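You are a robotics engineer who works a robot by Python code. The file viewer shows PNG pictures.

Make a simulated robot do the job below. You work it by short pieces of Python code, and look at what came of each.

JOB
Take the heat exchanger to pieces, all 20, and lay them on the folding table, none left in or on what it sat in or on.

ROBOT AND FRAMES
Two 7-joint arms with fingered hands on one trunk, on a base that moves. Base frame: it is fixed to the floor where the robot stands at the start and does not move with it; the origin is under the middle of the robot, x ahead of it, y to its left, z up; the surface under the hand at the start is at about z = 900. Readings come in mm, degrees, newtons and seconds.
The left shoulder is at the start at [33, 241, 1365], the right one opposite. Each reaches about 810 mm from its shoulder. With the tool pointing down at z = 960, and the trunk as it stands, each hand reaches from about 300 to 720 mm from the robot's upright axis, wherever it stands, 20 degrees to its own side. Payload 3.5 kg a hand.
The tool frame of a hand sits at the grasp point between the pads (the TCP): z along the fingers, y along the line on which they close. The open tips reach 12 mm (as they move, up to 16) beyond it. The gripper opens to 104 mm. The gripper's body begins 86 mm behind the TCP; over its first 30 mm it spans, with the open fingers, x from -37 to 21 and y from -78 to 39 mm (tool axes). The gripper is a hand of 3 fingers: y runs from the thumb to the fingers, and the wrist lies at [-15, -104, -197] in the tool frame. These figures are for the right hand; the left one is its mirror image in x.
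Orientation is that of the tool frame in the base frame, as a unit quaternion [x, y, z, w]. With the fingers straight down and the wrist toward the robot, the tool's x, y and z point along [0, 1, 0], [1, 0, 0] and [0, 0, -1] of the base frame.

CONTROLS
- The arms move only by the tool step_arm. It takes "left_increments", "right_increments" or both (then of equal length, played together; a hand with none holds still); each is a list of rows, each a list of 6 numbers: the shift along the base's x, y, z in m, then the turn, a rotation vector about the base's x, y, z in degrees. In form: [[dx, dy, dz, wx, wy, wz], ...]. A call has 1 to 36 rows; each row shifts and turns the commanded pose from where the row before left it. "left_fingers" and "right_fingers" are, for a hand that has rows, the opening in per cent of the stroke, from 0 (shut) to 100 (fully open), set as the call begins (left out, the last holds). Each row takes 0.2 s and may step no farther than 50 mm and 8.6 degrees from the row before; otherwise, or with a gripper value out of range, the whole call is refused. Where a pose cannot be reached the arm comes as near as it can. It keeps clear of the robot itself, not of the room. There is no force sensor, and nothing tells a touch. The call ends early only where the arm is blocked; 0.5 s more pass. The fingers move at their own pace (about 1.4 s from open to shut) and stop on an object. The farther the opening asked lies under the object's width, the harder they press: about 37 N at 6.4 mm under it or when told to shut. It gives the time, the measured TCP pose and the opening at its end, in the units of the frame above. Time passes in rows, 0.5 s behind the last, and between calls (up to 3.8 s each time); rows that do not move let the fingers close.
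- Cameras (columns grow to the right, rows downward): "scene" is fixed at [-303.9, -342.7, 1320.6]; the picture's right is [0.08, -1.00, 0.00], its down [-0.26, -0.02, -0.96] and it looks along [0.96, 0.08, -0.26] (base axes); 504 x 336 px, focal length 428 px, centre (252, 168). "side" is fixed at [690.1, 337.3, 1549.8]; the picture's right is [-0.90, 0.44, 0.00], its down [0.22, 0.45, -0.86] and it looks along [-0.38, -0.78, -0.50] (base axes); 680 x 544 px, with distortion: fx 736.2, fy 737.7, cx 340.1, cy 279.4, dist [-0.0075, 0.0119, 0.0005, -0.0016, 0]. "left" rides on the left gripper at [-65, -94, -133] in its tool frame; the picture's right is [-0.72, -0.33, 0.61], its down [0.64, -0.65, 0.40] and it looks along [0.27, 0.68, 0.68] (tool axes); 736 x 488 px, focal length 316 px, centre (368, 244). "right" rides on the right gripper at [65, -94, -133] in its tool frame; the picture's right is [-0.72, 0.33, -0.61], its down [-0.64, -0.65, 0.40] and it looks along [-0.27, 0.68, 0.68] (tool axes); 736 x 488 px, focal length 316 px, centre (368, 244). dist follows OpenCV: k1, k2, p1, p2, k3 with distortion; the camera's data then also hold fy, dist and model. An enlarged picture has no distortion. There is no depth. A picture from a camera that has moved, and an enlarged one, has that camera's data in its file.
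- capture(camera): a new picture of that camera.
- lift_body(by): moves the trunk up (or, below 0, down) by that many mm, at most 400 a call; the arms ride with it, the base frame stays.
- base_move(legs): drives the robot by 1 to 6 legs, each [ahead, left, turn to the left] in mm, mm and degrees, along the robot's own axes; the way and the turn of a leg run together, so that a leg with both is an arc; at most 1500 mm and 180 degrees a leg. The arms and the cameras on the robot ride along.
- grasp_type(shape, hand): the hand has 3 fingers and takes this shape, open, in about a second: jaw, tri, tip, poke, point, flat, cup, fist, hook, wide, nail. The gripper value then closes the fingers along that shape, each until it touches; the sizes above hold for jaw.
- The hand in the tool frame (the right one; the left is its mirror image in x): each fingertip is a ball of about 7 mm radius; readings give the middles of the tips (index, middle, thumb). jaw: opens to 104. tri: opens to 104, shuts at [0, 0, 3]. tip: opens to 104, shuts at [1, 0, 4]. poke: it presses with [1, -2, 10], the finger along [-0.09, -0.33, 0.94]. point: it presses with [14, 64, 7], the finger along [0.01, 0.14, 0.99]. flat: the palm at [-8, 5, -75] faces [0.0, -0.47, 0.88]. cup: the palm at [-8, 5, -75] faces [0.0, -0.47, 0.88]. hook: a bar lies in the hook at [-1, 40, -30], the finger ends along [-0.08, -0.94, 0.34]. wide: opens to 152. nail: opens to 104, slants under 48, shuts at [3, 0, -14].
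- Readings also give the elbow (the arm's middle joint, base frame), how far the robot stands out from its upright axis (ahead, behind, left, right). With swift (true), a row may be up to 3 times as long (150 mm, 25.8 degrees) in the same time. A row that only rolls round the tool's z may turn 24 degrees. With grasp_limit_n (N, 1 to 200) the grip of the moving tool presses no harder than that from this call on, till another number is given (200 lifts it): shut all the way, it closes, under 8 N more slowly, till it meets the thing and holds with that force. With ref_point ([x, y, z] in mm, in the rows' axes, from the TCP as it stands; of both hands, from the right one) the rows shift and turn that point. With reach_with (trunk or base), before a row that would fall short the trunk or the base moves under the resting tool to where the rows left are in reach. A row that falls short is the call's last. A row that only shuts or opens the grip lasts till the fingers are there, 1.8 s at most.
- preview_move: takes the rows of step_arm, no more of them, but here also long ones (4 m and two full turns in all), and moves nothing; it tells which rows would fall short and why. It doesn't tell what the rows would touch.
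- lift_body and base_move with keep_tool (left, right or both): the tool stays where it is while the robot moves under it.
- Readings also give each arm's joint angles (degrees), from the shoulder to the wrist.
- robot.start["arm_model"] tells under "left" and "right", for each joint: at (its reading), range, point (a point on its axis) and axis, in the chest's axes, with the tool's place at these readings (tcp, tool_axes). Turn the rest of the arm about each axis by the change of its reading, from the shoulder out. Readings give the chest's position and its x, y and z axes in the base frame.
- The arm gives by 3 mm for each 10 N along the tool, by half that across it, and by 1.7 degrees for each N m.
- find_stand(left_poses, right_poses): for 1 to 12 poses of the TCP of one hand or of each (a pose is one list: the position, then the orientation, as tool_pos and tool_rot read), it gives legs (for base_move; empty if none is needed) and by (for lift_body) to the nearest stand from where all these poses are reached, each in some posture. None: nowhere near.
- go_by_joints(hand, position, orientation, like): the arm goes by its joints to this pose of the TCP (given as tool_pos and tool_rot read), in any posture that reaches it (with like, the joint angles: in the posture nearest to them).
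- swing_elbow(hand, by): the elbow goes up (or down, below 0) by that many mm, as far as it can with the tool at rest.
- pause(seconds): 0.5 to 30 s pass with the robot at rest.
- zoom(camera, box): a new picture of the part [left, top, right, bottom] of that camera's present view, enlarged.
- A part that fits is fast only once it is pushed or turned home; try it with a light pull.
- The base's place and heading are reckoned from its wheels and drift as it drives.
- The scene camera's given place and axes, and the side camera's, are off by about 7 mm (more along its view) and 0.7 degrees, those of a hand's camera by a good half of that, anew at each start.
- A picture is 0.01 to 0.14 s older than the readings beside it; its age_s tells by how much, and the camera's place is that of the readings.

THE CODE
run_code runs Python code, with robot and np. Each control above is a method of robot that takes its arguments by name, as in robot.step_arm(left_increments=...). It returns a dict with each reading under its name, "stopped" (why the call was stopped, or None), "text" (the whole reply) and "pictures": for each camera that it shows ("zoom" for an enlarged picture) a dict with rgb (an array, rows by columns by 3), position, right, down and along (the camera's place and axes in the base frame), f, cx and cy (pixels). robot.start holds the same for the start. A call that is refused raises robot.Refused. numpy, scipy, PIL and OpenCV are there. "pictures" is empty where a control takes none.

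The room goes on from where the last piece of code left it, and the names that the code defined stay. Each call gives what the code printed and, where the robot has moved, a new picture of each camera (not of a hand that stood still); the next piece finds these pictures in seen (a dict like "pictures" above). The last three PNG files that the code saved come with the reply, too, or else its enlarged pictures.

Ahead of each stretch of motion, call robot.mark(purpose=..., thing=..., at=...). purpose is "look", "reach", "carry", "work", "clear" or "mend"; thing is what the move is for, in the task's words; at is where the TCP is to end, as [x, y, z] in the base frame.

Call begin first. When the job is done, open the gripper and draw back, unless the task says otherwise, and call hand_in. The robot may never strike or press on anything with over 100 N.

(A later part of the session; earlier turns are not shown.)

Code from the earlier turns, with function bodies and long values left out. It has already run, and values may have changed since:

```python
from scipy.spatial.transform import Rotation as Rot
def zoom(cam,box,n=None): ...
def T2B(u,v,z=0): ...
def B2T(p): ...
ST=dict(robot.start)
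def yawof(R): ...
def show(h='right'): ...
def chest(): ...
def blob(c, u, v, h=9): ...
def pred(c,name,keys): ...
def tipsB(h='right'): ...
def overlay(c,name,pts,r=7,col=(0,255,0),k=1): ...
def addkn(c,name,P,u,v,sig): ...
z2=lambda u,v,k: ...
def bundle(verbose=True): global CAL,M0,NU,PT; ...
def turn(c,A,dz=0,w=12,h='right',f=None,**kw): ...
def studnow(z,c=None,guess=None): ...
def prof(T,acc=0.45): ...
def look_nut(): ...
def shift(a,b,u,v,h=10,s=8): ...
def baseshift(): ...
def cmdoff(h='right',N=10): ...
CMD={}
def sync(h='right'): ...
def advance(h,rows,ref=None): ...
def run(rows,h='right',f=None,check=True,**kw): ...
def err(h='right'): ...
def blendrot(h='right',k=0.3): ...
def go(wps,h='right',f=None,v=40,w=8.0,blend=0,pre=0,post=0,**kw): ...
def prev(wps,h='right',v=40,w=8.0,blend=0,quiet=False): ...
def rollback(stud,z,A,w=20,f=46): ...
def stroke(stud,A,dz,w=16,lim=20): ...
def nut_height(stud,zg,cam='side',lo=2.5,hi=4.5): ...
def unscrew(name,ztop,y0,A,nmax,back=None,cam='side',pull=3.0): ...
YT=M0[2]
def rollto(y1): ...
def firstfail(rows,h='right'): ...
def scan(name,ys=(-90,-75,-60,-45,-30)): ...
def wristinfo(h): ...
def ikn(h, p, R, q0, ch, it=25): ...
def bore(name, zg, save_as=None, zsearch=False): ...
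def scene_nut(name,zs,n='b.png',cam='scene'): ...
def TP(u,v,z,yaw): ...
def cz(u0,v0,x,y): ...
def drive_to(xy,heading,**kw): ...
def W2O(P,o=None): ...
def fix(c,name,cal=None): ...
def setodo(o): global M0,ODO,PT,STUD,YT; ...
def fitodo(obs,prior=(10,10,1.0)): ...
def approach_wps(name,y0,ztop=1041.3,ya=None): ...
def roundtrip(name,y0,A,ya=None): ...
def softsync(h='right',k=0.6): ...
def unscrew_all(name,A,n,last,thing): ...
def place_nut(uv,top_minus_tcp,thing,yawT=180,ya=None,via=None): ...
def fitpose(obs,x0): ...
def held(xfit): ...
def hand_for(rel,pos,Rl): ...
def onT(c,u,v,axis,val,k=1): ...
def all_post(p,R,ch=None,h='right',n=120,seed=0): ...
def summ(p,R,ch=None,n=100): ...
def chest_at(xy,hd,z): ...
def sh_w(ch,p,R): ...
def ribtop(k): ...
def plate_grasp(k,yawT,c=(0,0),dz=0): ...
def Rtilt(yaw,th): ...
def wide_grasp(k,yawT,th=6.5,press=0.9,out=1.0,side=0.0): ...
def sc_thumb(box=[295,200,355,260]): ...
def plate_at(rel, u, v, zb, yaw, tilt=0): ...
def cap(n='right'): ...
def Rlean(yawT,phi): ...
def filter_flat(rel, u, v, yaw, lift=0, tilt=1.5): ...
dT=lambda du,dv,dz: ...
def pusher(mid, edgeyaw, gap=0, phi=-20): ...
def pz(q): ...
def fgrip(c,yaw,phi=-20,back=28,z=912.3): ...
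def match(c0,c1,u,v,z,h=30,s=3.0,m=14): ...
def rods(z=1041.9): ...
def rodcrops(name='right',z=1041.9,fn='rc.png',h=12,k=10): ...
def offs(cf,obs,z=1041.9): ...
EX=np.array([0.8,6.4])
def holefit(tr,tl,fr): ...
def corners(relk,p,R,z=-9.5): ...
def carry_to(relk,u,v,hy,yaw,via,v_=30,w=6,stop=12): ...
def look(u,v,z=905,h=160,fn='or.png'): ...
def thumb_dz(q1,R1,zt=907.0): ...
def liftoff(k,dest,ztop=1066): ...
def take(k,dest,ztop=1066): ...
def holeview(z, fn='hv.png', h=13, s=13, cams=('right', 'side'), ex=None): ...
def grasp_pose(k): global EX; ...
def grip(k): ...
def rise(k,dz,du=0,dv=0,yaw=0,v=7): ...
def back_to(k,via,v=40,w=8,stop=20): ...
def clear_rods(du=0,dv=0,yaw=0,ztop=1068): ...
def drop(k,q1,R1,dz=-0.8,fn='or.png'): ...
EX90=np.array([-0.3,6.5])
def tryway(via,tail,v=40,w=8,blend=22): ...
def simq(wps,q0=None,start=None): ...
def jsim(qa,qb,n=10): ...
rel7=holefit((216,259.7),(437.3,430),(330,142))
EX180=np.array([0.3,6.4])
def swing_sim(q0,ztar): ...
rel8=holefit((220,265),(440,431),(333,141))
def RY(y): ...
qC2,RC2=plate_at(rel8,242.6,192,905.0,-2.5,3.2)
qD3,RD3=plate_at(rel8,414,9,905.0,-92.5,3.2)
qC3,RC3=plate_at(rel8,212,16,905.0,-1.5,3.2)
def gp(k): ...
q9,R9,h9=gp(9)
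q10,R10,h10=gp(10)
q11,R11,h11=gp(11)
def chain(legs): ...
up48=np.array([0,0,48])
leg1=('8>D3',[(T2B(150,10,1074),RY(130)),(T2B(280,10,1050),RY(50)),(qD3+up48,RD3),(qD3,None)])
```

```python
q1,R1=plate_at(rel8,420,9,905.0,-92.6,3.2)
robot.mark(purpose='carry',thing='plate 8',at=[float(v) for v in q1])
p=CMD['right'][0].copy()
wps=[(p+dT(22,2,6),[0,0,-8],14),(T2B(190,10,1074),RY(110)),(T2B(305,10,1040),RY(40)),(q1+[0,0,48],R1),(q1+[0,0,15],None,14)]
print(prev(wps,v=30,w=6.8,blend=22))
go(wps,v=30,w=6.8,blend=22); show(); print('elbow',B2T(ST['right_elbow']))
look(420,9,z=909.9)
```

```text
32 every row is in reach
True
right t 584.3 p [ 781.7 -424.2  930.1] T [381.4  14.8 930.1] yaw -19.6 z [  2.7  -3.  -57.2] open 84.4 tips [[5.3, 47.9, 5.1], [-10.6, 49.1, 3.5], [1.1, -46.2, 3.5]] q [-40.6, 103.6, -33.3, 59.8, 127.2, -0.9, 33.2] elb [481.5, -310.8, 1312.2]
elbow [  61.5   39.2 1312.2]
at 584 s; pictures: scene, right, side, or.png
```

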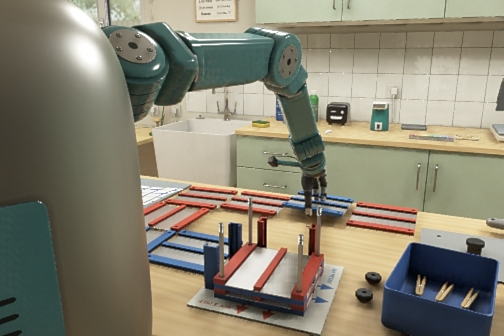

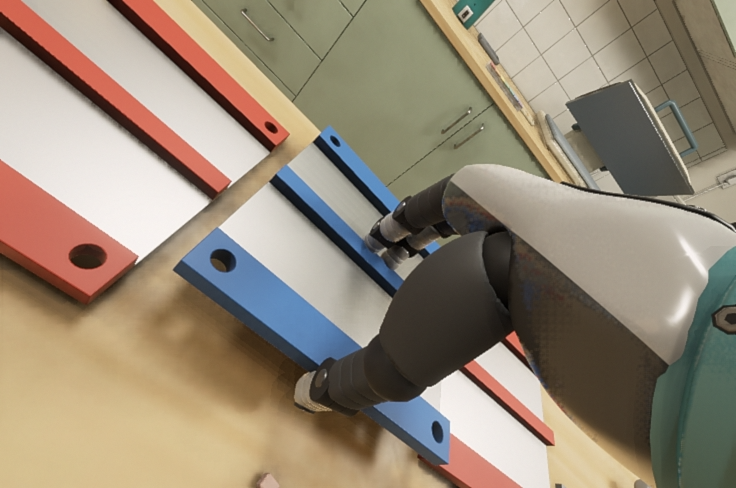

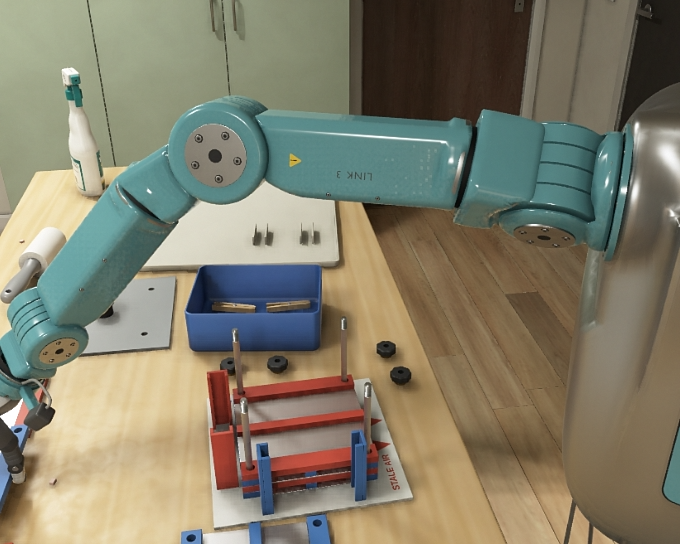

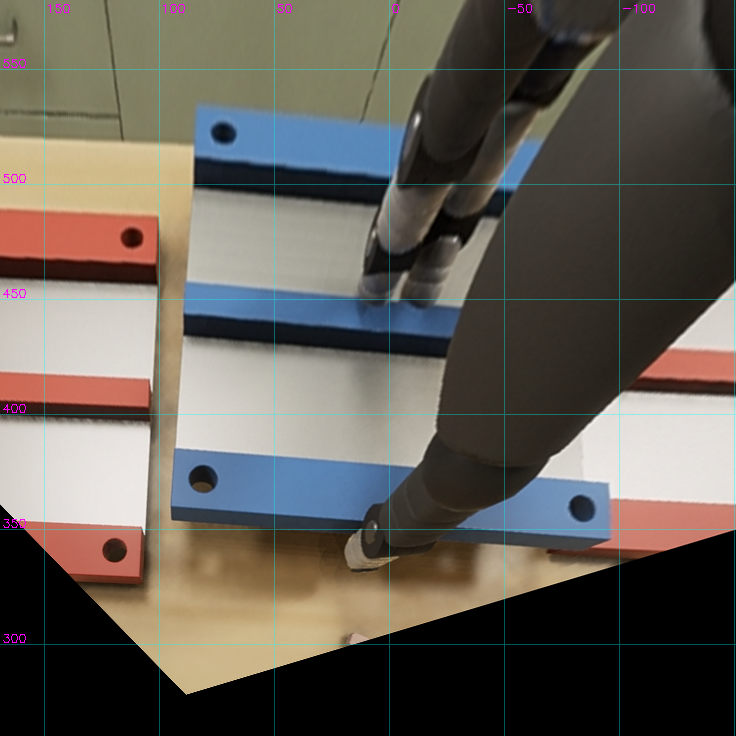

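```python
rel8=holefit((223,260.3),(437.2,432),(335.3,141))
q1,R1=plate_at(rel8,420,11,905.0,-92.7,3.2)
print(rel8[0],rel8[1].as_euler('xyz',degrees=True),B2T(q1),np.round(corners(rel8,q1,R1),1))
dz_=thumb_dz(q1,R1,908.0); print(dz_)
drop(8,q1,R1,dz=dz_)
q9,R9,h9=gp(9)
for vv in [[(T2B(205,40,1072),RY(12))],[(T2B(205,60,1072),RY(35))],[(T2B(205,10,1072),RY(45))]]:
    chain([('>9',vv+[(h9,R9),(q9,None),(h9,None)])]); print(prev(vv+[(h9,R9),(q9,None),(h9,None)],v=40,w=8,blend=22))
```

```text
[-3.8 38.7  1.8] [ 172.6   -3.3 -179.5] [381.4  16.4 913.3] [[343.5  94.7 909.4]
 [335.9 -65.1 909.5]
 [495.5 -72.7 900.6]
 [503.   87.2 900.5]]
1.6265734046608031
right t 585.6 p [ 784.  -422.9  914.1] T [383.3  16.7 914.1] yaw -19.0 z [  2.5  -4.9 -57. ] open 83.6 tips [[6.1, 46.4, 4.9], [-10.6, 49.1, 3.5], [-0.3, -46.3, 2.5]] q [-55.7, 105.4, -24.2, 58.3, 129.5, 2.0, 35.2] elb [493.1, -297.8, 1301.0]
>9 end [ -16.  127. -113.  110.   55.   87.   -6.] err 0.0 min elbow 1353.0 q5 max 127.0 q2 max 142.0
23 every row is in reach
True
>9 end [ -12.  128. -114.  110.   53.   85.   -5.] err 0.0 min elbow 1352.0 q5 max 124.0 q2 max 138.0
20 every row is in reach
True
>9 end [  -8.  129. -115.  110.   51.   82.   -3.] err 0.0 min elbow 1350.0 q5 max 123.0 q2 max 135.0
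20 every row is in reach
True
at 588 s; pictures: scene, right, side, or.png
```

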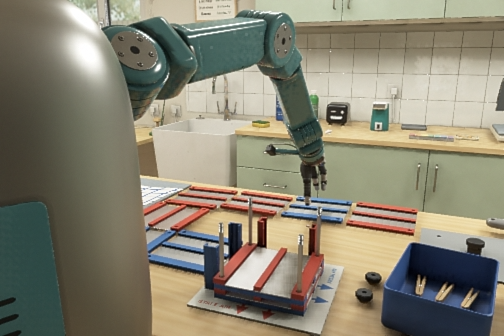

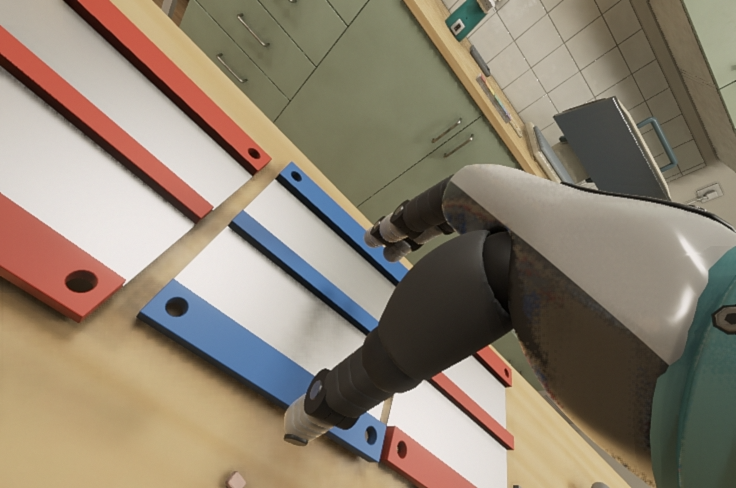

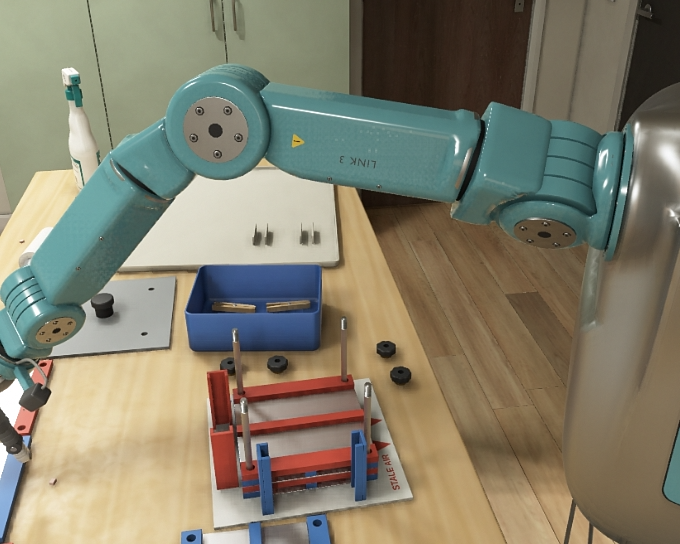

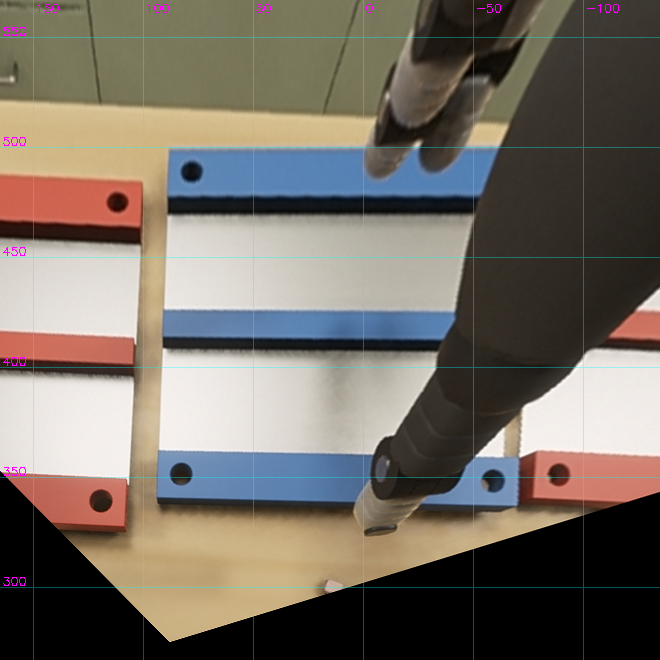

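```python
back_to(9,[(T2B(205,10,1072),RY(42))]); print('elbow',B2T(ST['right_elbow']))
holeview(ribtop(9))
```

```text
right t 592.3 p [ 401.6 -361.2  959.9] T [ -1.  -31.6 959.9] yaw 73.4 z [  2.    5.9 -57. ] open 102.6 tips [[5.8, 54.9, 3.8], [-10.7, 57.3, 4.0], [0.1, -57.9, 1.5]] q [28.9, 120.8, -127.7, 103.7, 41.0, 59.5, 4.0] elb [368.5, -382.8, 1407.1]
cmd [ -1.3 -31.1 959.7]
elbow [ -26.7  -61.6 1407.1]
at 592 s; pictures: scene, right, side, hv.png
```

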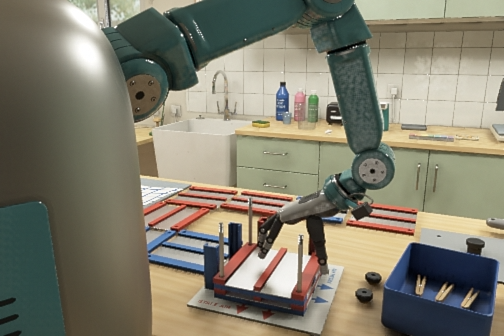

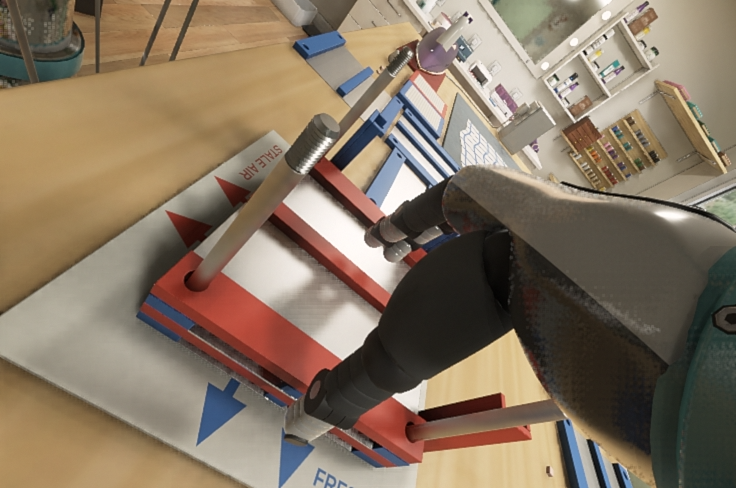

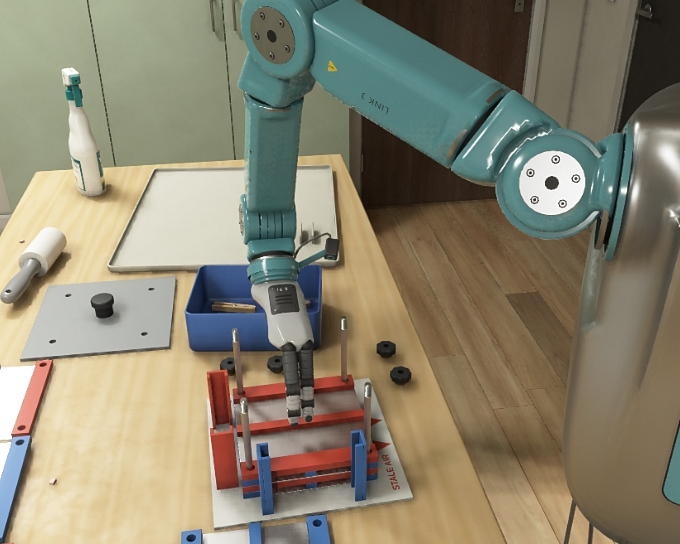

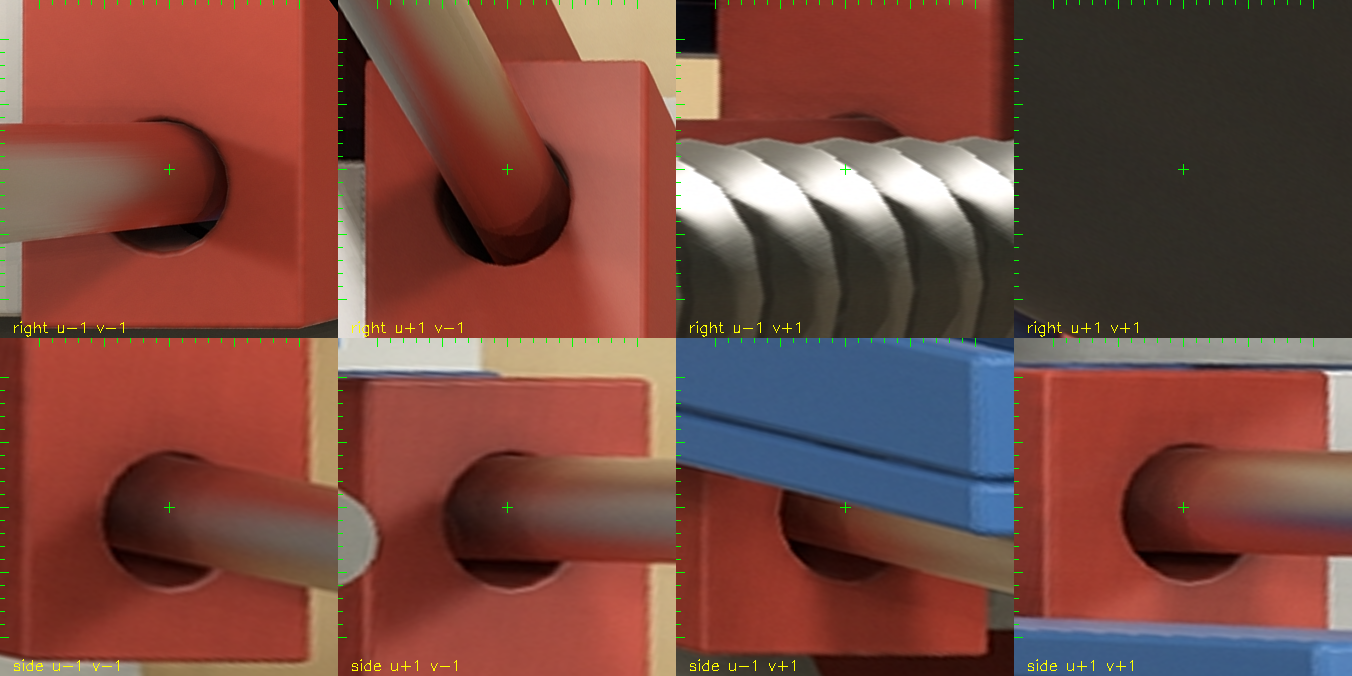

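```python
grip(9)
q1,R1=plate_at(rel7,242.6,192,905.0,-2.5,3.2)
robot.mark(purpose='carry',thing='plate 9',at=[float(v) for v in q1])
rise(9,14,du=0.6,v=5)
```

```text
right t 594.9 p [ 401.7 -361.5  941.9] T [ -0.9 -31.8 941.9] yaw 73.3 z [  2.1   5.9 -57. ] open 85.9 tips [[6.5, 47.4, 5.4], [-11.1, 48.8, 4.6], [0.1, -46.9, 3.6]] q [31.5, 117.6, -130.4, 101.8, 43.0, 58.8, 2.1] elb [373.7, -386.0, 1387.1]
[array([ -7. ,  15.9, 941.7]), array([ 10.6,  17.1, 942.8]), array([ -1.2, -78.1, 933.2])] bottom 933.2500000000001 cmd [ -1.3 -31.1 939.7]
right t 596.4 p [ 402.  -361.5  954.1] T [ -0.6 -31.8 954.1] yaw 73.5 z [  2.    5.8 -57. ] open 79.8 tips [[6.6, 46.6, 4.5], [-10.9, 46.3, 3.9], [0.7, -44.0, 3.2]] q [29.5, 119.8, -128.3, 103.2, 41.6, 59.1, 3.5] elb [372.3, -383.8, 1394.8]
cmd [ -0.7 -31.1 953.7]
at 596 s; pictures: scene, right, side, hv.png
```

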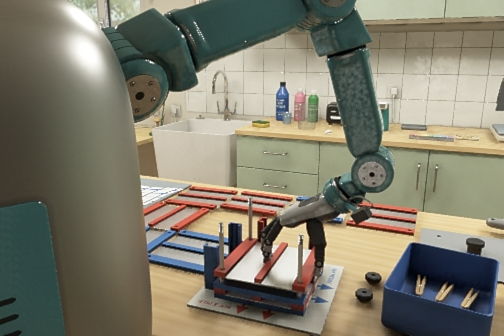

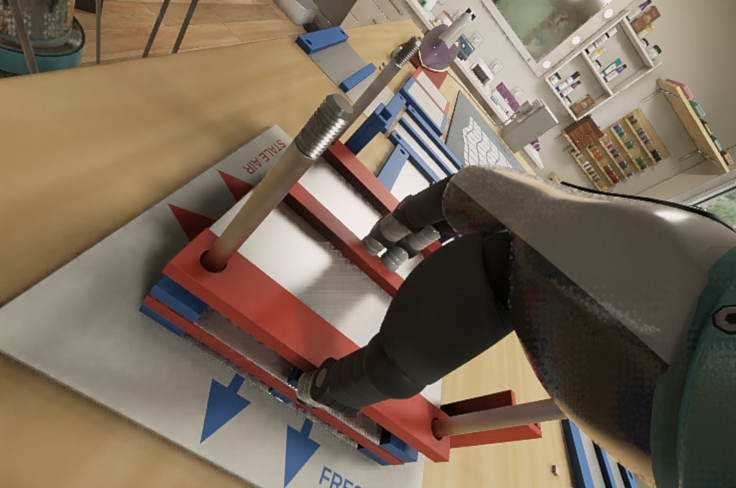

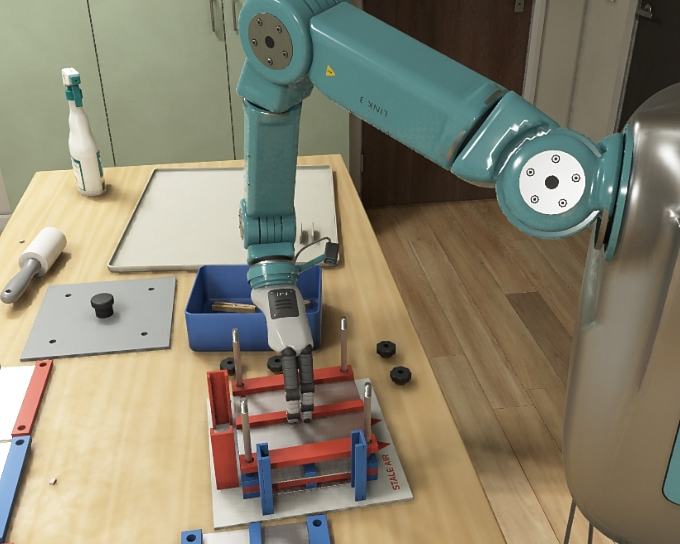

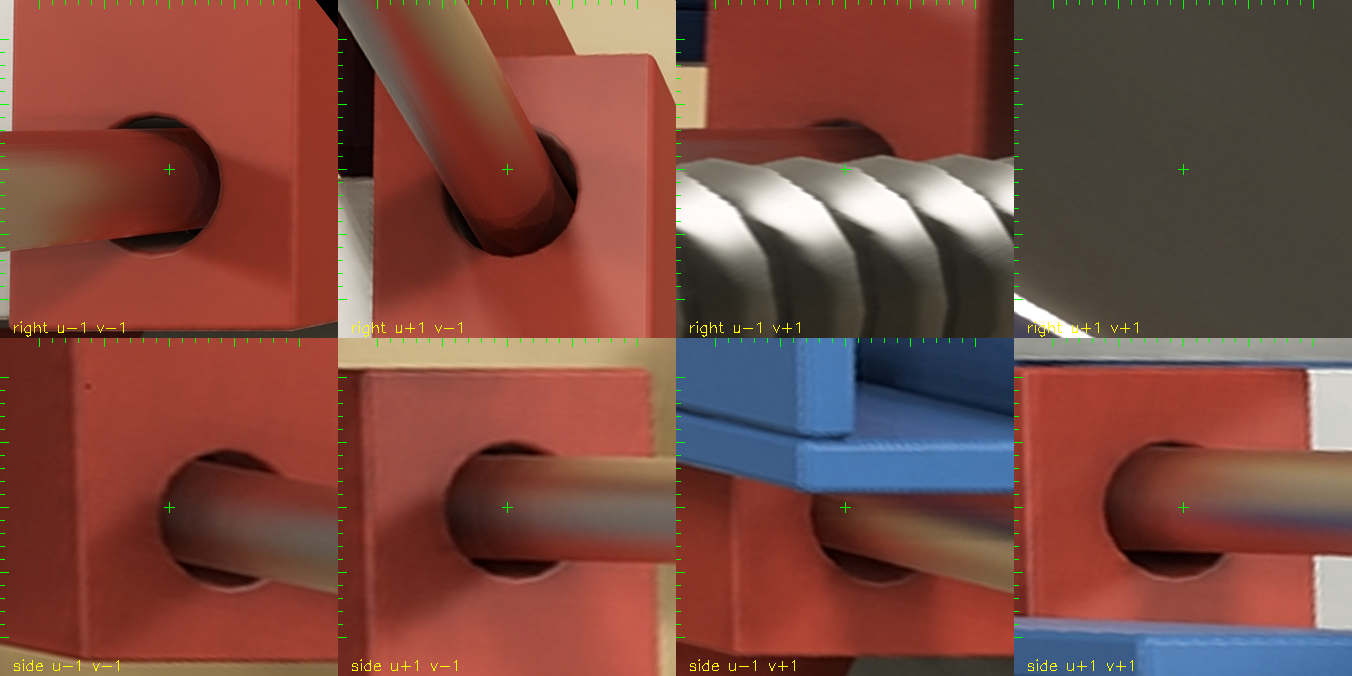

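```python
rise(9,55,du=0.7,dv=0.4,yaw=-0.12,v=8)
```

```text
right t 598.7 p [ 401.9 -361.3 1009.3] T [  -0.7  -31.6 1009.3] yaw 73.3 z [  2.    6.3 -56.9] open 82.6 tips [[6.6, 46.6, 4.5], [-11.4, 45.8, 4.3], [0.1, -47.3, 3.9]] q [22.7, 128.7, -122.3, 107.4, 37.5, 63.0, 8.2] elb [360.9, -364.2, 1446.6]
cmd [  -0.1  -30.7 1008.7]
at 599 s; pictures: scene, right, side, hv.png
```

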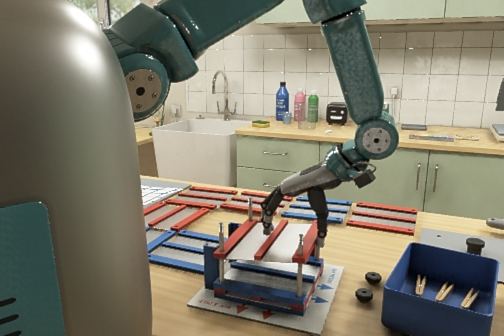

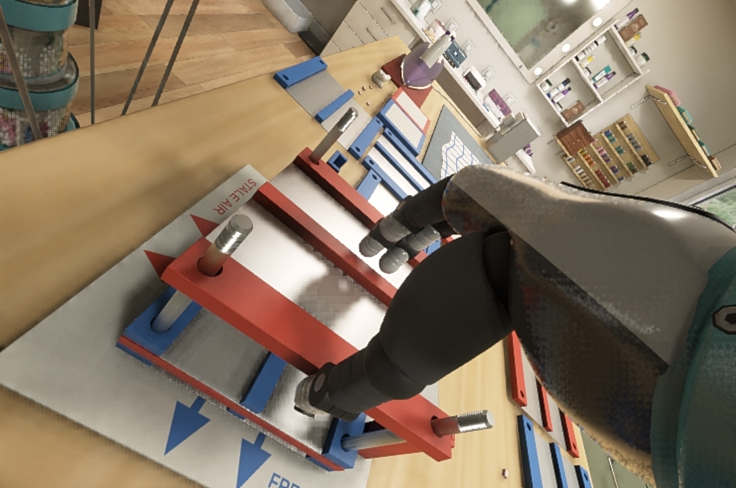

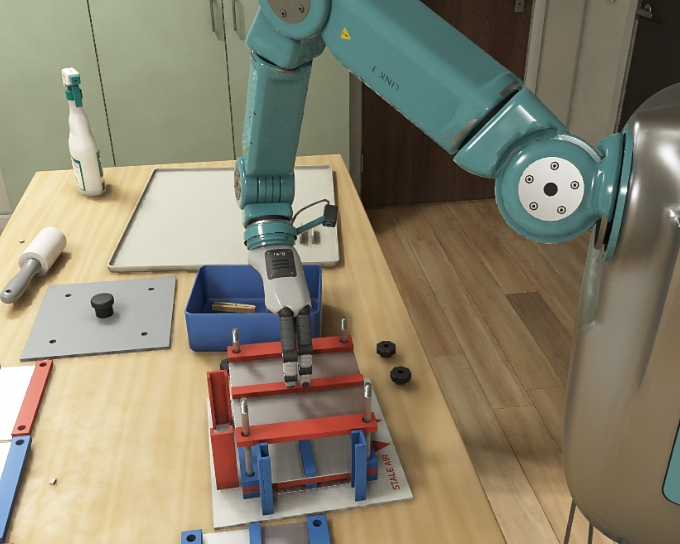

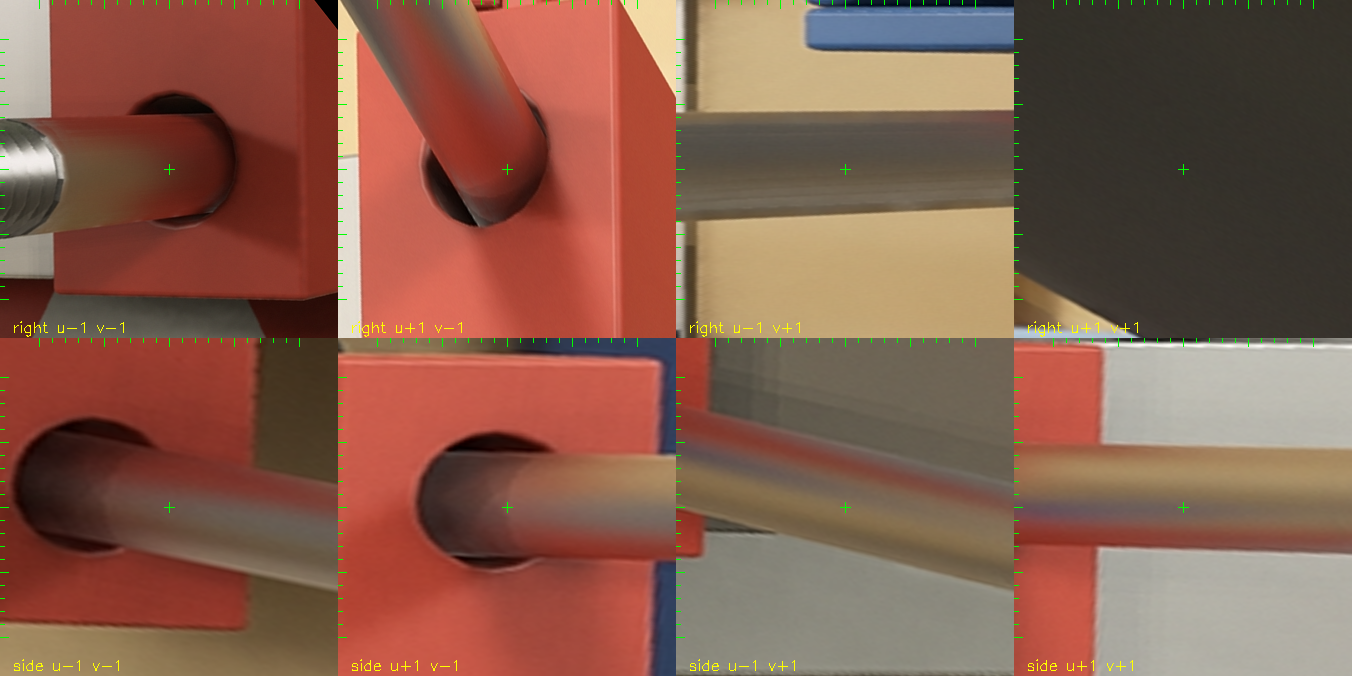

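```python
zs=zoom('side',[180,270,400,470],'z1.png'); zc=zoom('scene',[195,170,355,320],'z2.png'); zr=zoom('right',[140,130,500,488],'zr.png')
print([B2T(t).round(1) for t in tipsB()])
```

```text
[array([  -7. ,   15.3, 1010.2]), array([  11. ,   14.3, 1010.3]), array([  -1.1,  -78.1, 1000. ])]
at 599 s; pictures: z1.png, z2.png, zr.png
```

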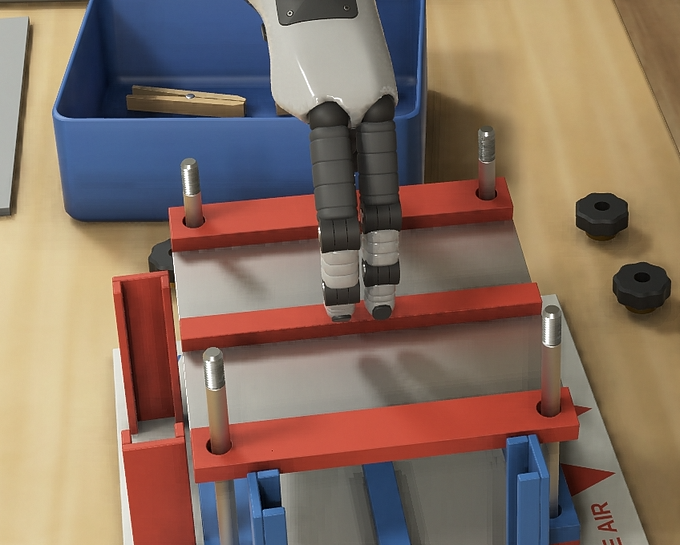

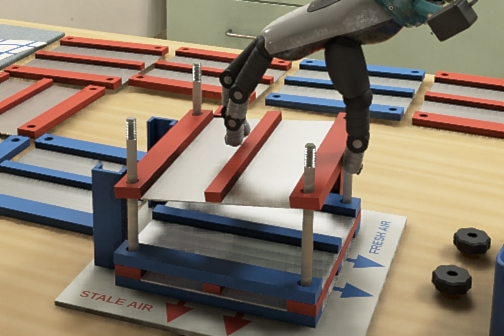

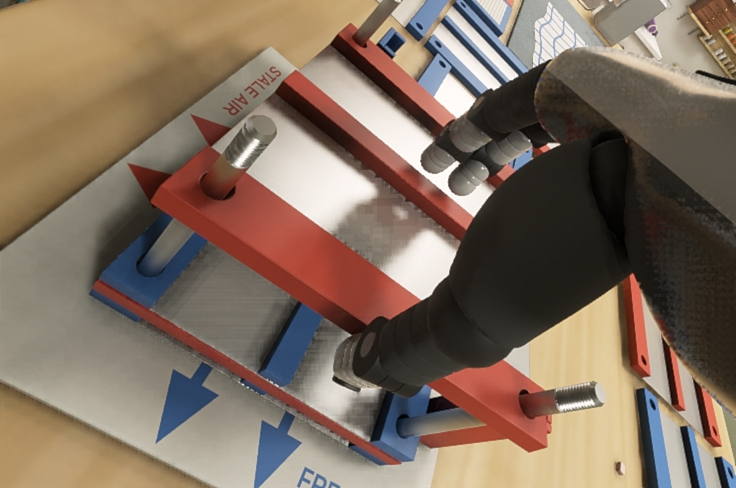

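```python
q,R=grasp_pose(9)
robot.mark(purpose='mend',thing='plate 9',at=[float(v) for v in q])
p=CMD['right'][0].copy(); lo=p.copy(); lo[2]=q[2]+11
go([(lo,None)],v=9); show()
zoom('scene',[195,170,355,320],'z2.png')
```

```text
right t 600.8 p [ 402.9 -362.2  951.5] T [  0.5 -32.2 951.5] yaw 73.3 z [  2.3   6.7 -56.9] open 77.3 tips [[5.8, 45.9, 3.6], [-10.8, 47.4, 3.0], [0.5, -47.8, 2.9]] q [30.0, 118.9, -129.1, 102.2, 42.1, 60.4, 3.3] elb [372.8, -385.1, 1396.2]
at 601 s; pictures: scene, right, side, z2.png
```

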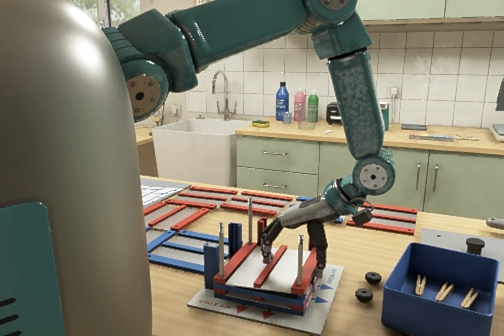

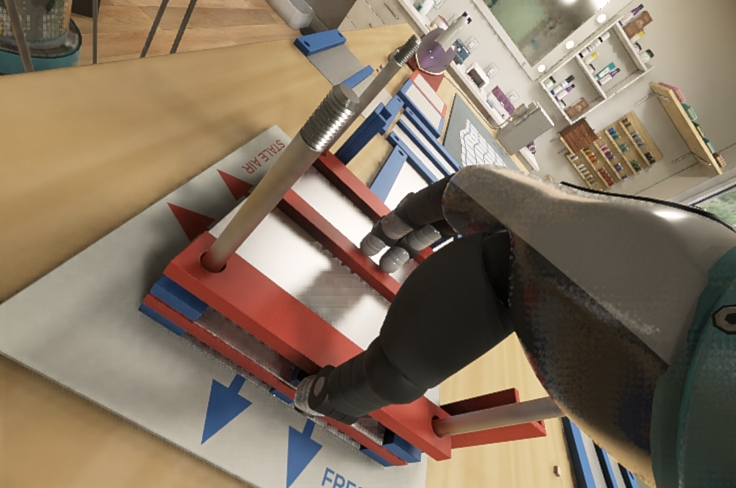

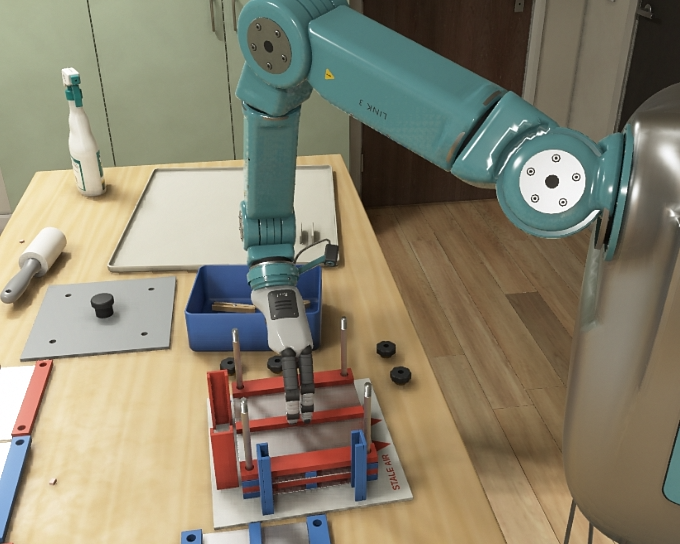

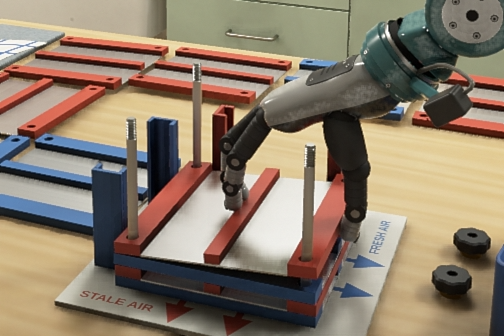

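```python
TH=7.0; FG=73.5
def grasp_pose(k):
    global EX
    yw=180 if k%2==0 else 90; EX=EX180 if yw==180 else EX90
    return wide_grasp(k,yw,th=TH,out=0.0,press=1.0)
def grip(k,pre=0):
    q,R=grasp_pose(k)
    go([(q+[0,0,5],R,12),(q,None,5)],f=97,pre=pre)
    run([[0]*6]*3,f=FG,grasp_limit_n=200)
    show(); t=[B2T(t).round(1) for t in tipsB()]; print(t,'bottom',ribtop(k)-9.55,'cmd',B2T(CMD['right'][0]))
    tt=np.array(ST['right_fingertips']); d=tt[:2,1].mean()-tt[2,1]
    if not 87<d<101: raise RuntimeError('odd opening %.1f'%d)
    return q,R
EX90=np.array([-0.2,6.6])
grip(9,pre=2)
robot.mark(purpose='carry',thing='plate 9',at=[float(v) for v in q1])
rise(9,14,v=4); zoom('right',[270,200,450,440],'zr.png')
```

```text
right t 608.5 p [ 401.4 -362.1  940.5] T [ -1.  -32.5 940.5] yaw 73.4 z [  2.1   6.5 -56.9] open 84.5 tips [[5.7, 47.9, 3.6], [-10.7, 47.0, 4.5], [0.7, -47.4, 3.6]] q [31.4, 117.0, -130.8, 101.1, 43.2, 59.9, 2.1] elb [378.3, -386.5, 1384.6]
[array([ -6.5,  15.5, 942.6]), array([  9.9,  14.6, 941.7]), array([ -1.9, -79.1, 931.3])] bottom 933.2500000000001 cmd [ -1.2 -31.  939.6]
right t 609.8 p [ 402.1 -361.   954.4] T [ -0.6 -31.3 954.4] yaw 73.4 z [  2.    6.4 -56.9] open 84.6 tips [[5.7, 47.9, 3.6], [-10.7, 47.0, 4.5], [0.7, -47.4, 3.6]] q [29.3, 119.5, -128.5, 102.9, 41.8, 60.0, 3.4] elb [376.4, -384.5, 1395.2]
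cmd [ -1.2 -31.  953.6]
at 610 s; pictures: scene, right, side, hv.png, zr.png
```

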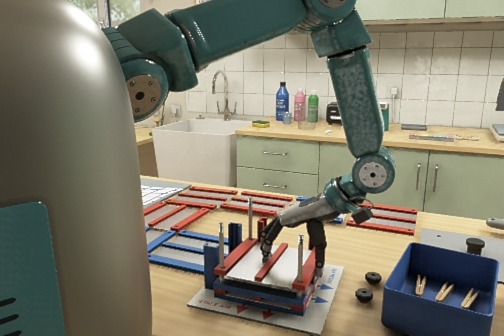

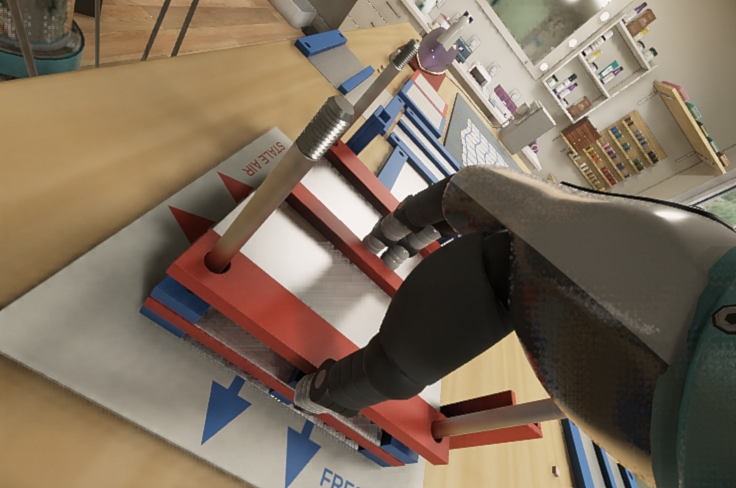

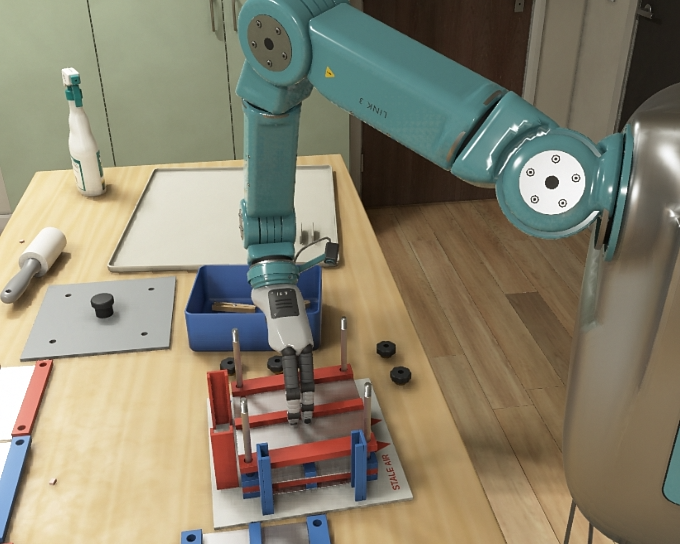

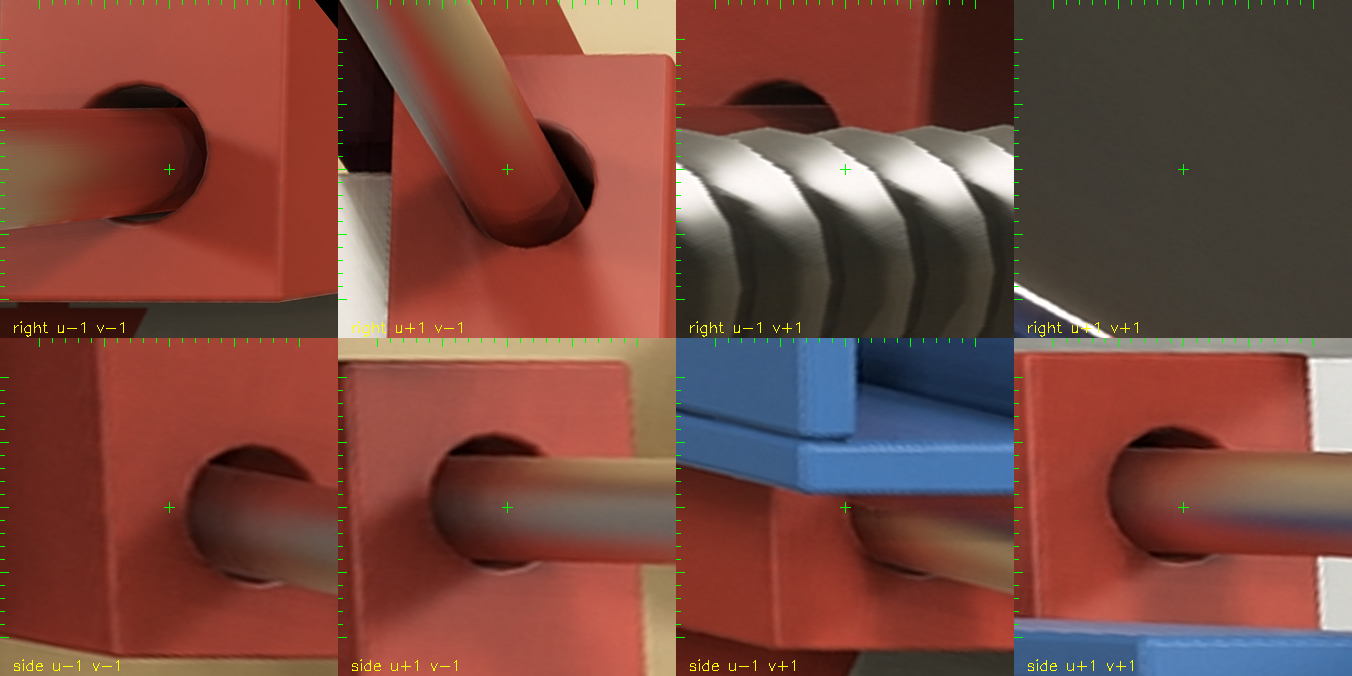

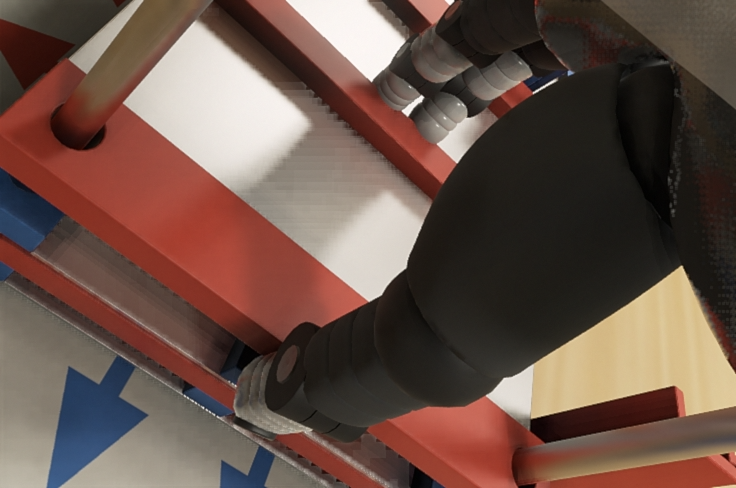

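```python
def rise(k,dz,du=0,dv=0,yaw=0,v=4.5):
    p,R=CMD['right']; c=T2B(EX[0],EX[1],p[2]); dR=Rot.from_rotvec([0,0,np.radians(yaw)])
    p1=c+dR.apply(p-c)+dT(du,dv,0)
    w=[(p1+[0,0,min(1.5,dz)],dR*R,1.5)] if (du or dv or yaw) else []
    go(w+[(p1+[0,0,dz],None)],v=v); show(); print('cmd',B2T(CMD['right'][0]))
    z=ribtop(k)+CMD['right'][0][2]-grasp_pose(k)[0][2]-1.3
    holeview(z); return z
rise(9,38,du=-0.4,dv=1.1)
```

```text
right t 612.3 p [ 402.3 -360.9  993.3] T [ -0.4 -31.1 993.3] yaw 73.3 z [  2.1   6.4 -56.9] open 82.5 tips [[5.7, 47.9, 3.6], [-10.7, 47.0, 4.5], [-0.4, -46.8, 2.8]] q [24.4, 126.0, -123.9, 106.5, 38.9, 61.8, 6.4] elb [366.9, -373.0, 1432.3]
cmd [ -1.6 -29.9 991.6]
at 612 s; pictures: scene, right, side, hv.png
```

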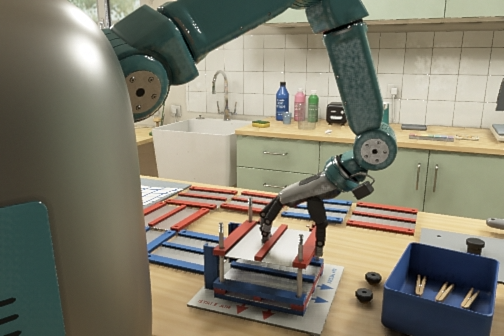

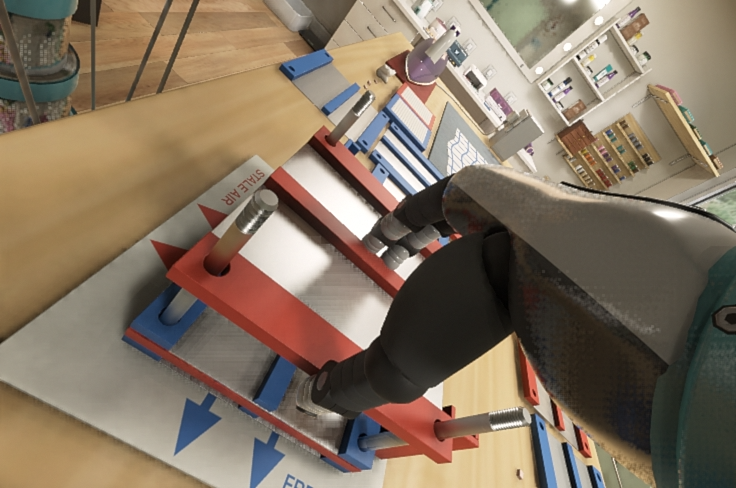

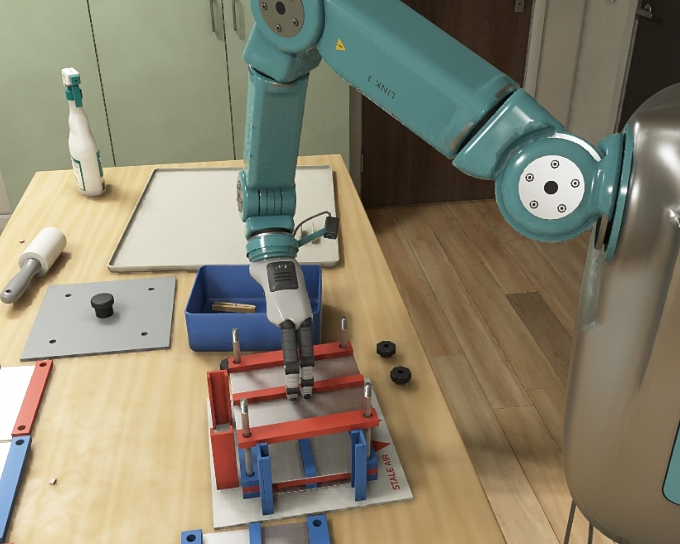

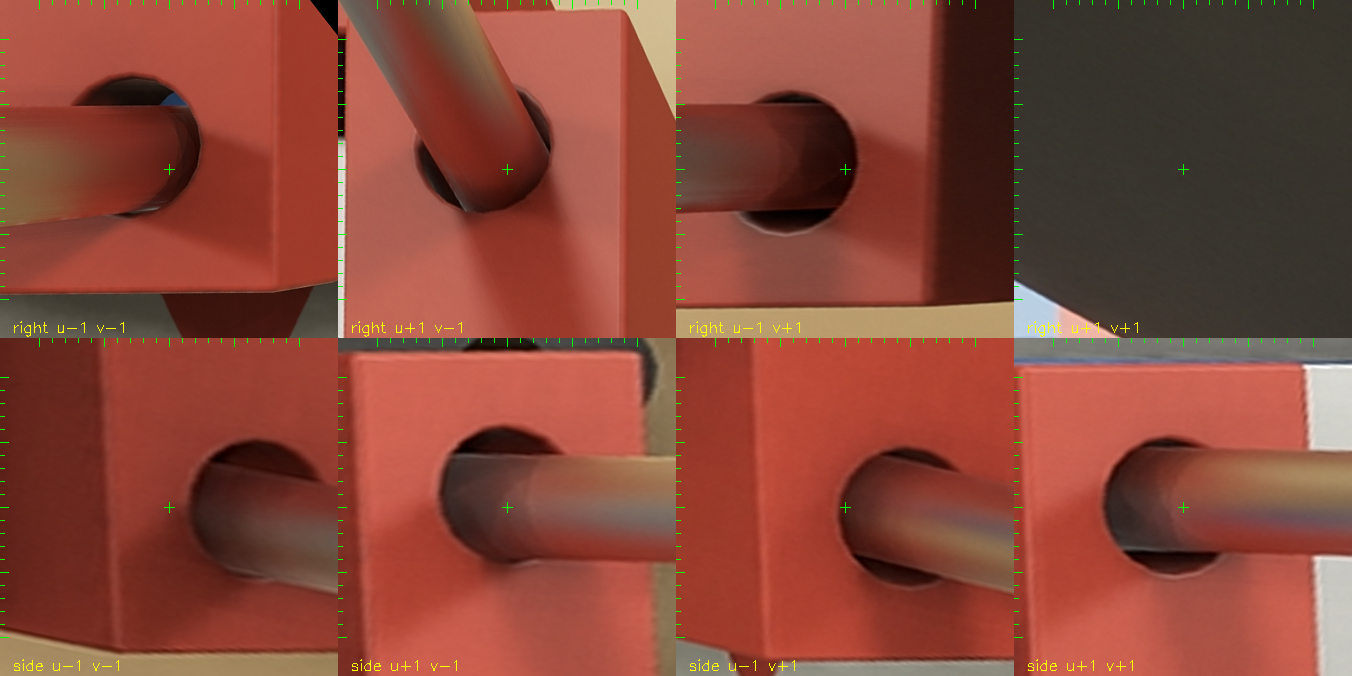

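```python
rise(9,30,du=-0.3,dv=0.1,yaw=-0.55)
```

```text
right t 614.4 p [ 401.1 -359.5 1021.3] T [  -2.   -30.1 1021.3] yaw 72.7 z [  2.    6.8 -56.9] open 82.4 tips [[4.9, 46.9, 4.4], [-10.7, 47.0, 4.5], [0.4, -47.3, 2.6]] q [21.3, 130.5, -121.8, 108.4, 37.4, 64.5, 8.8] elb [359.9, -363.0, 1452.1]
cmd [  -2.3  -29.8 1021.6]
at 614 s; pictures: scene, right, side, hv.png
```

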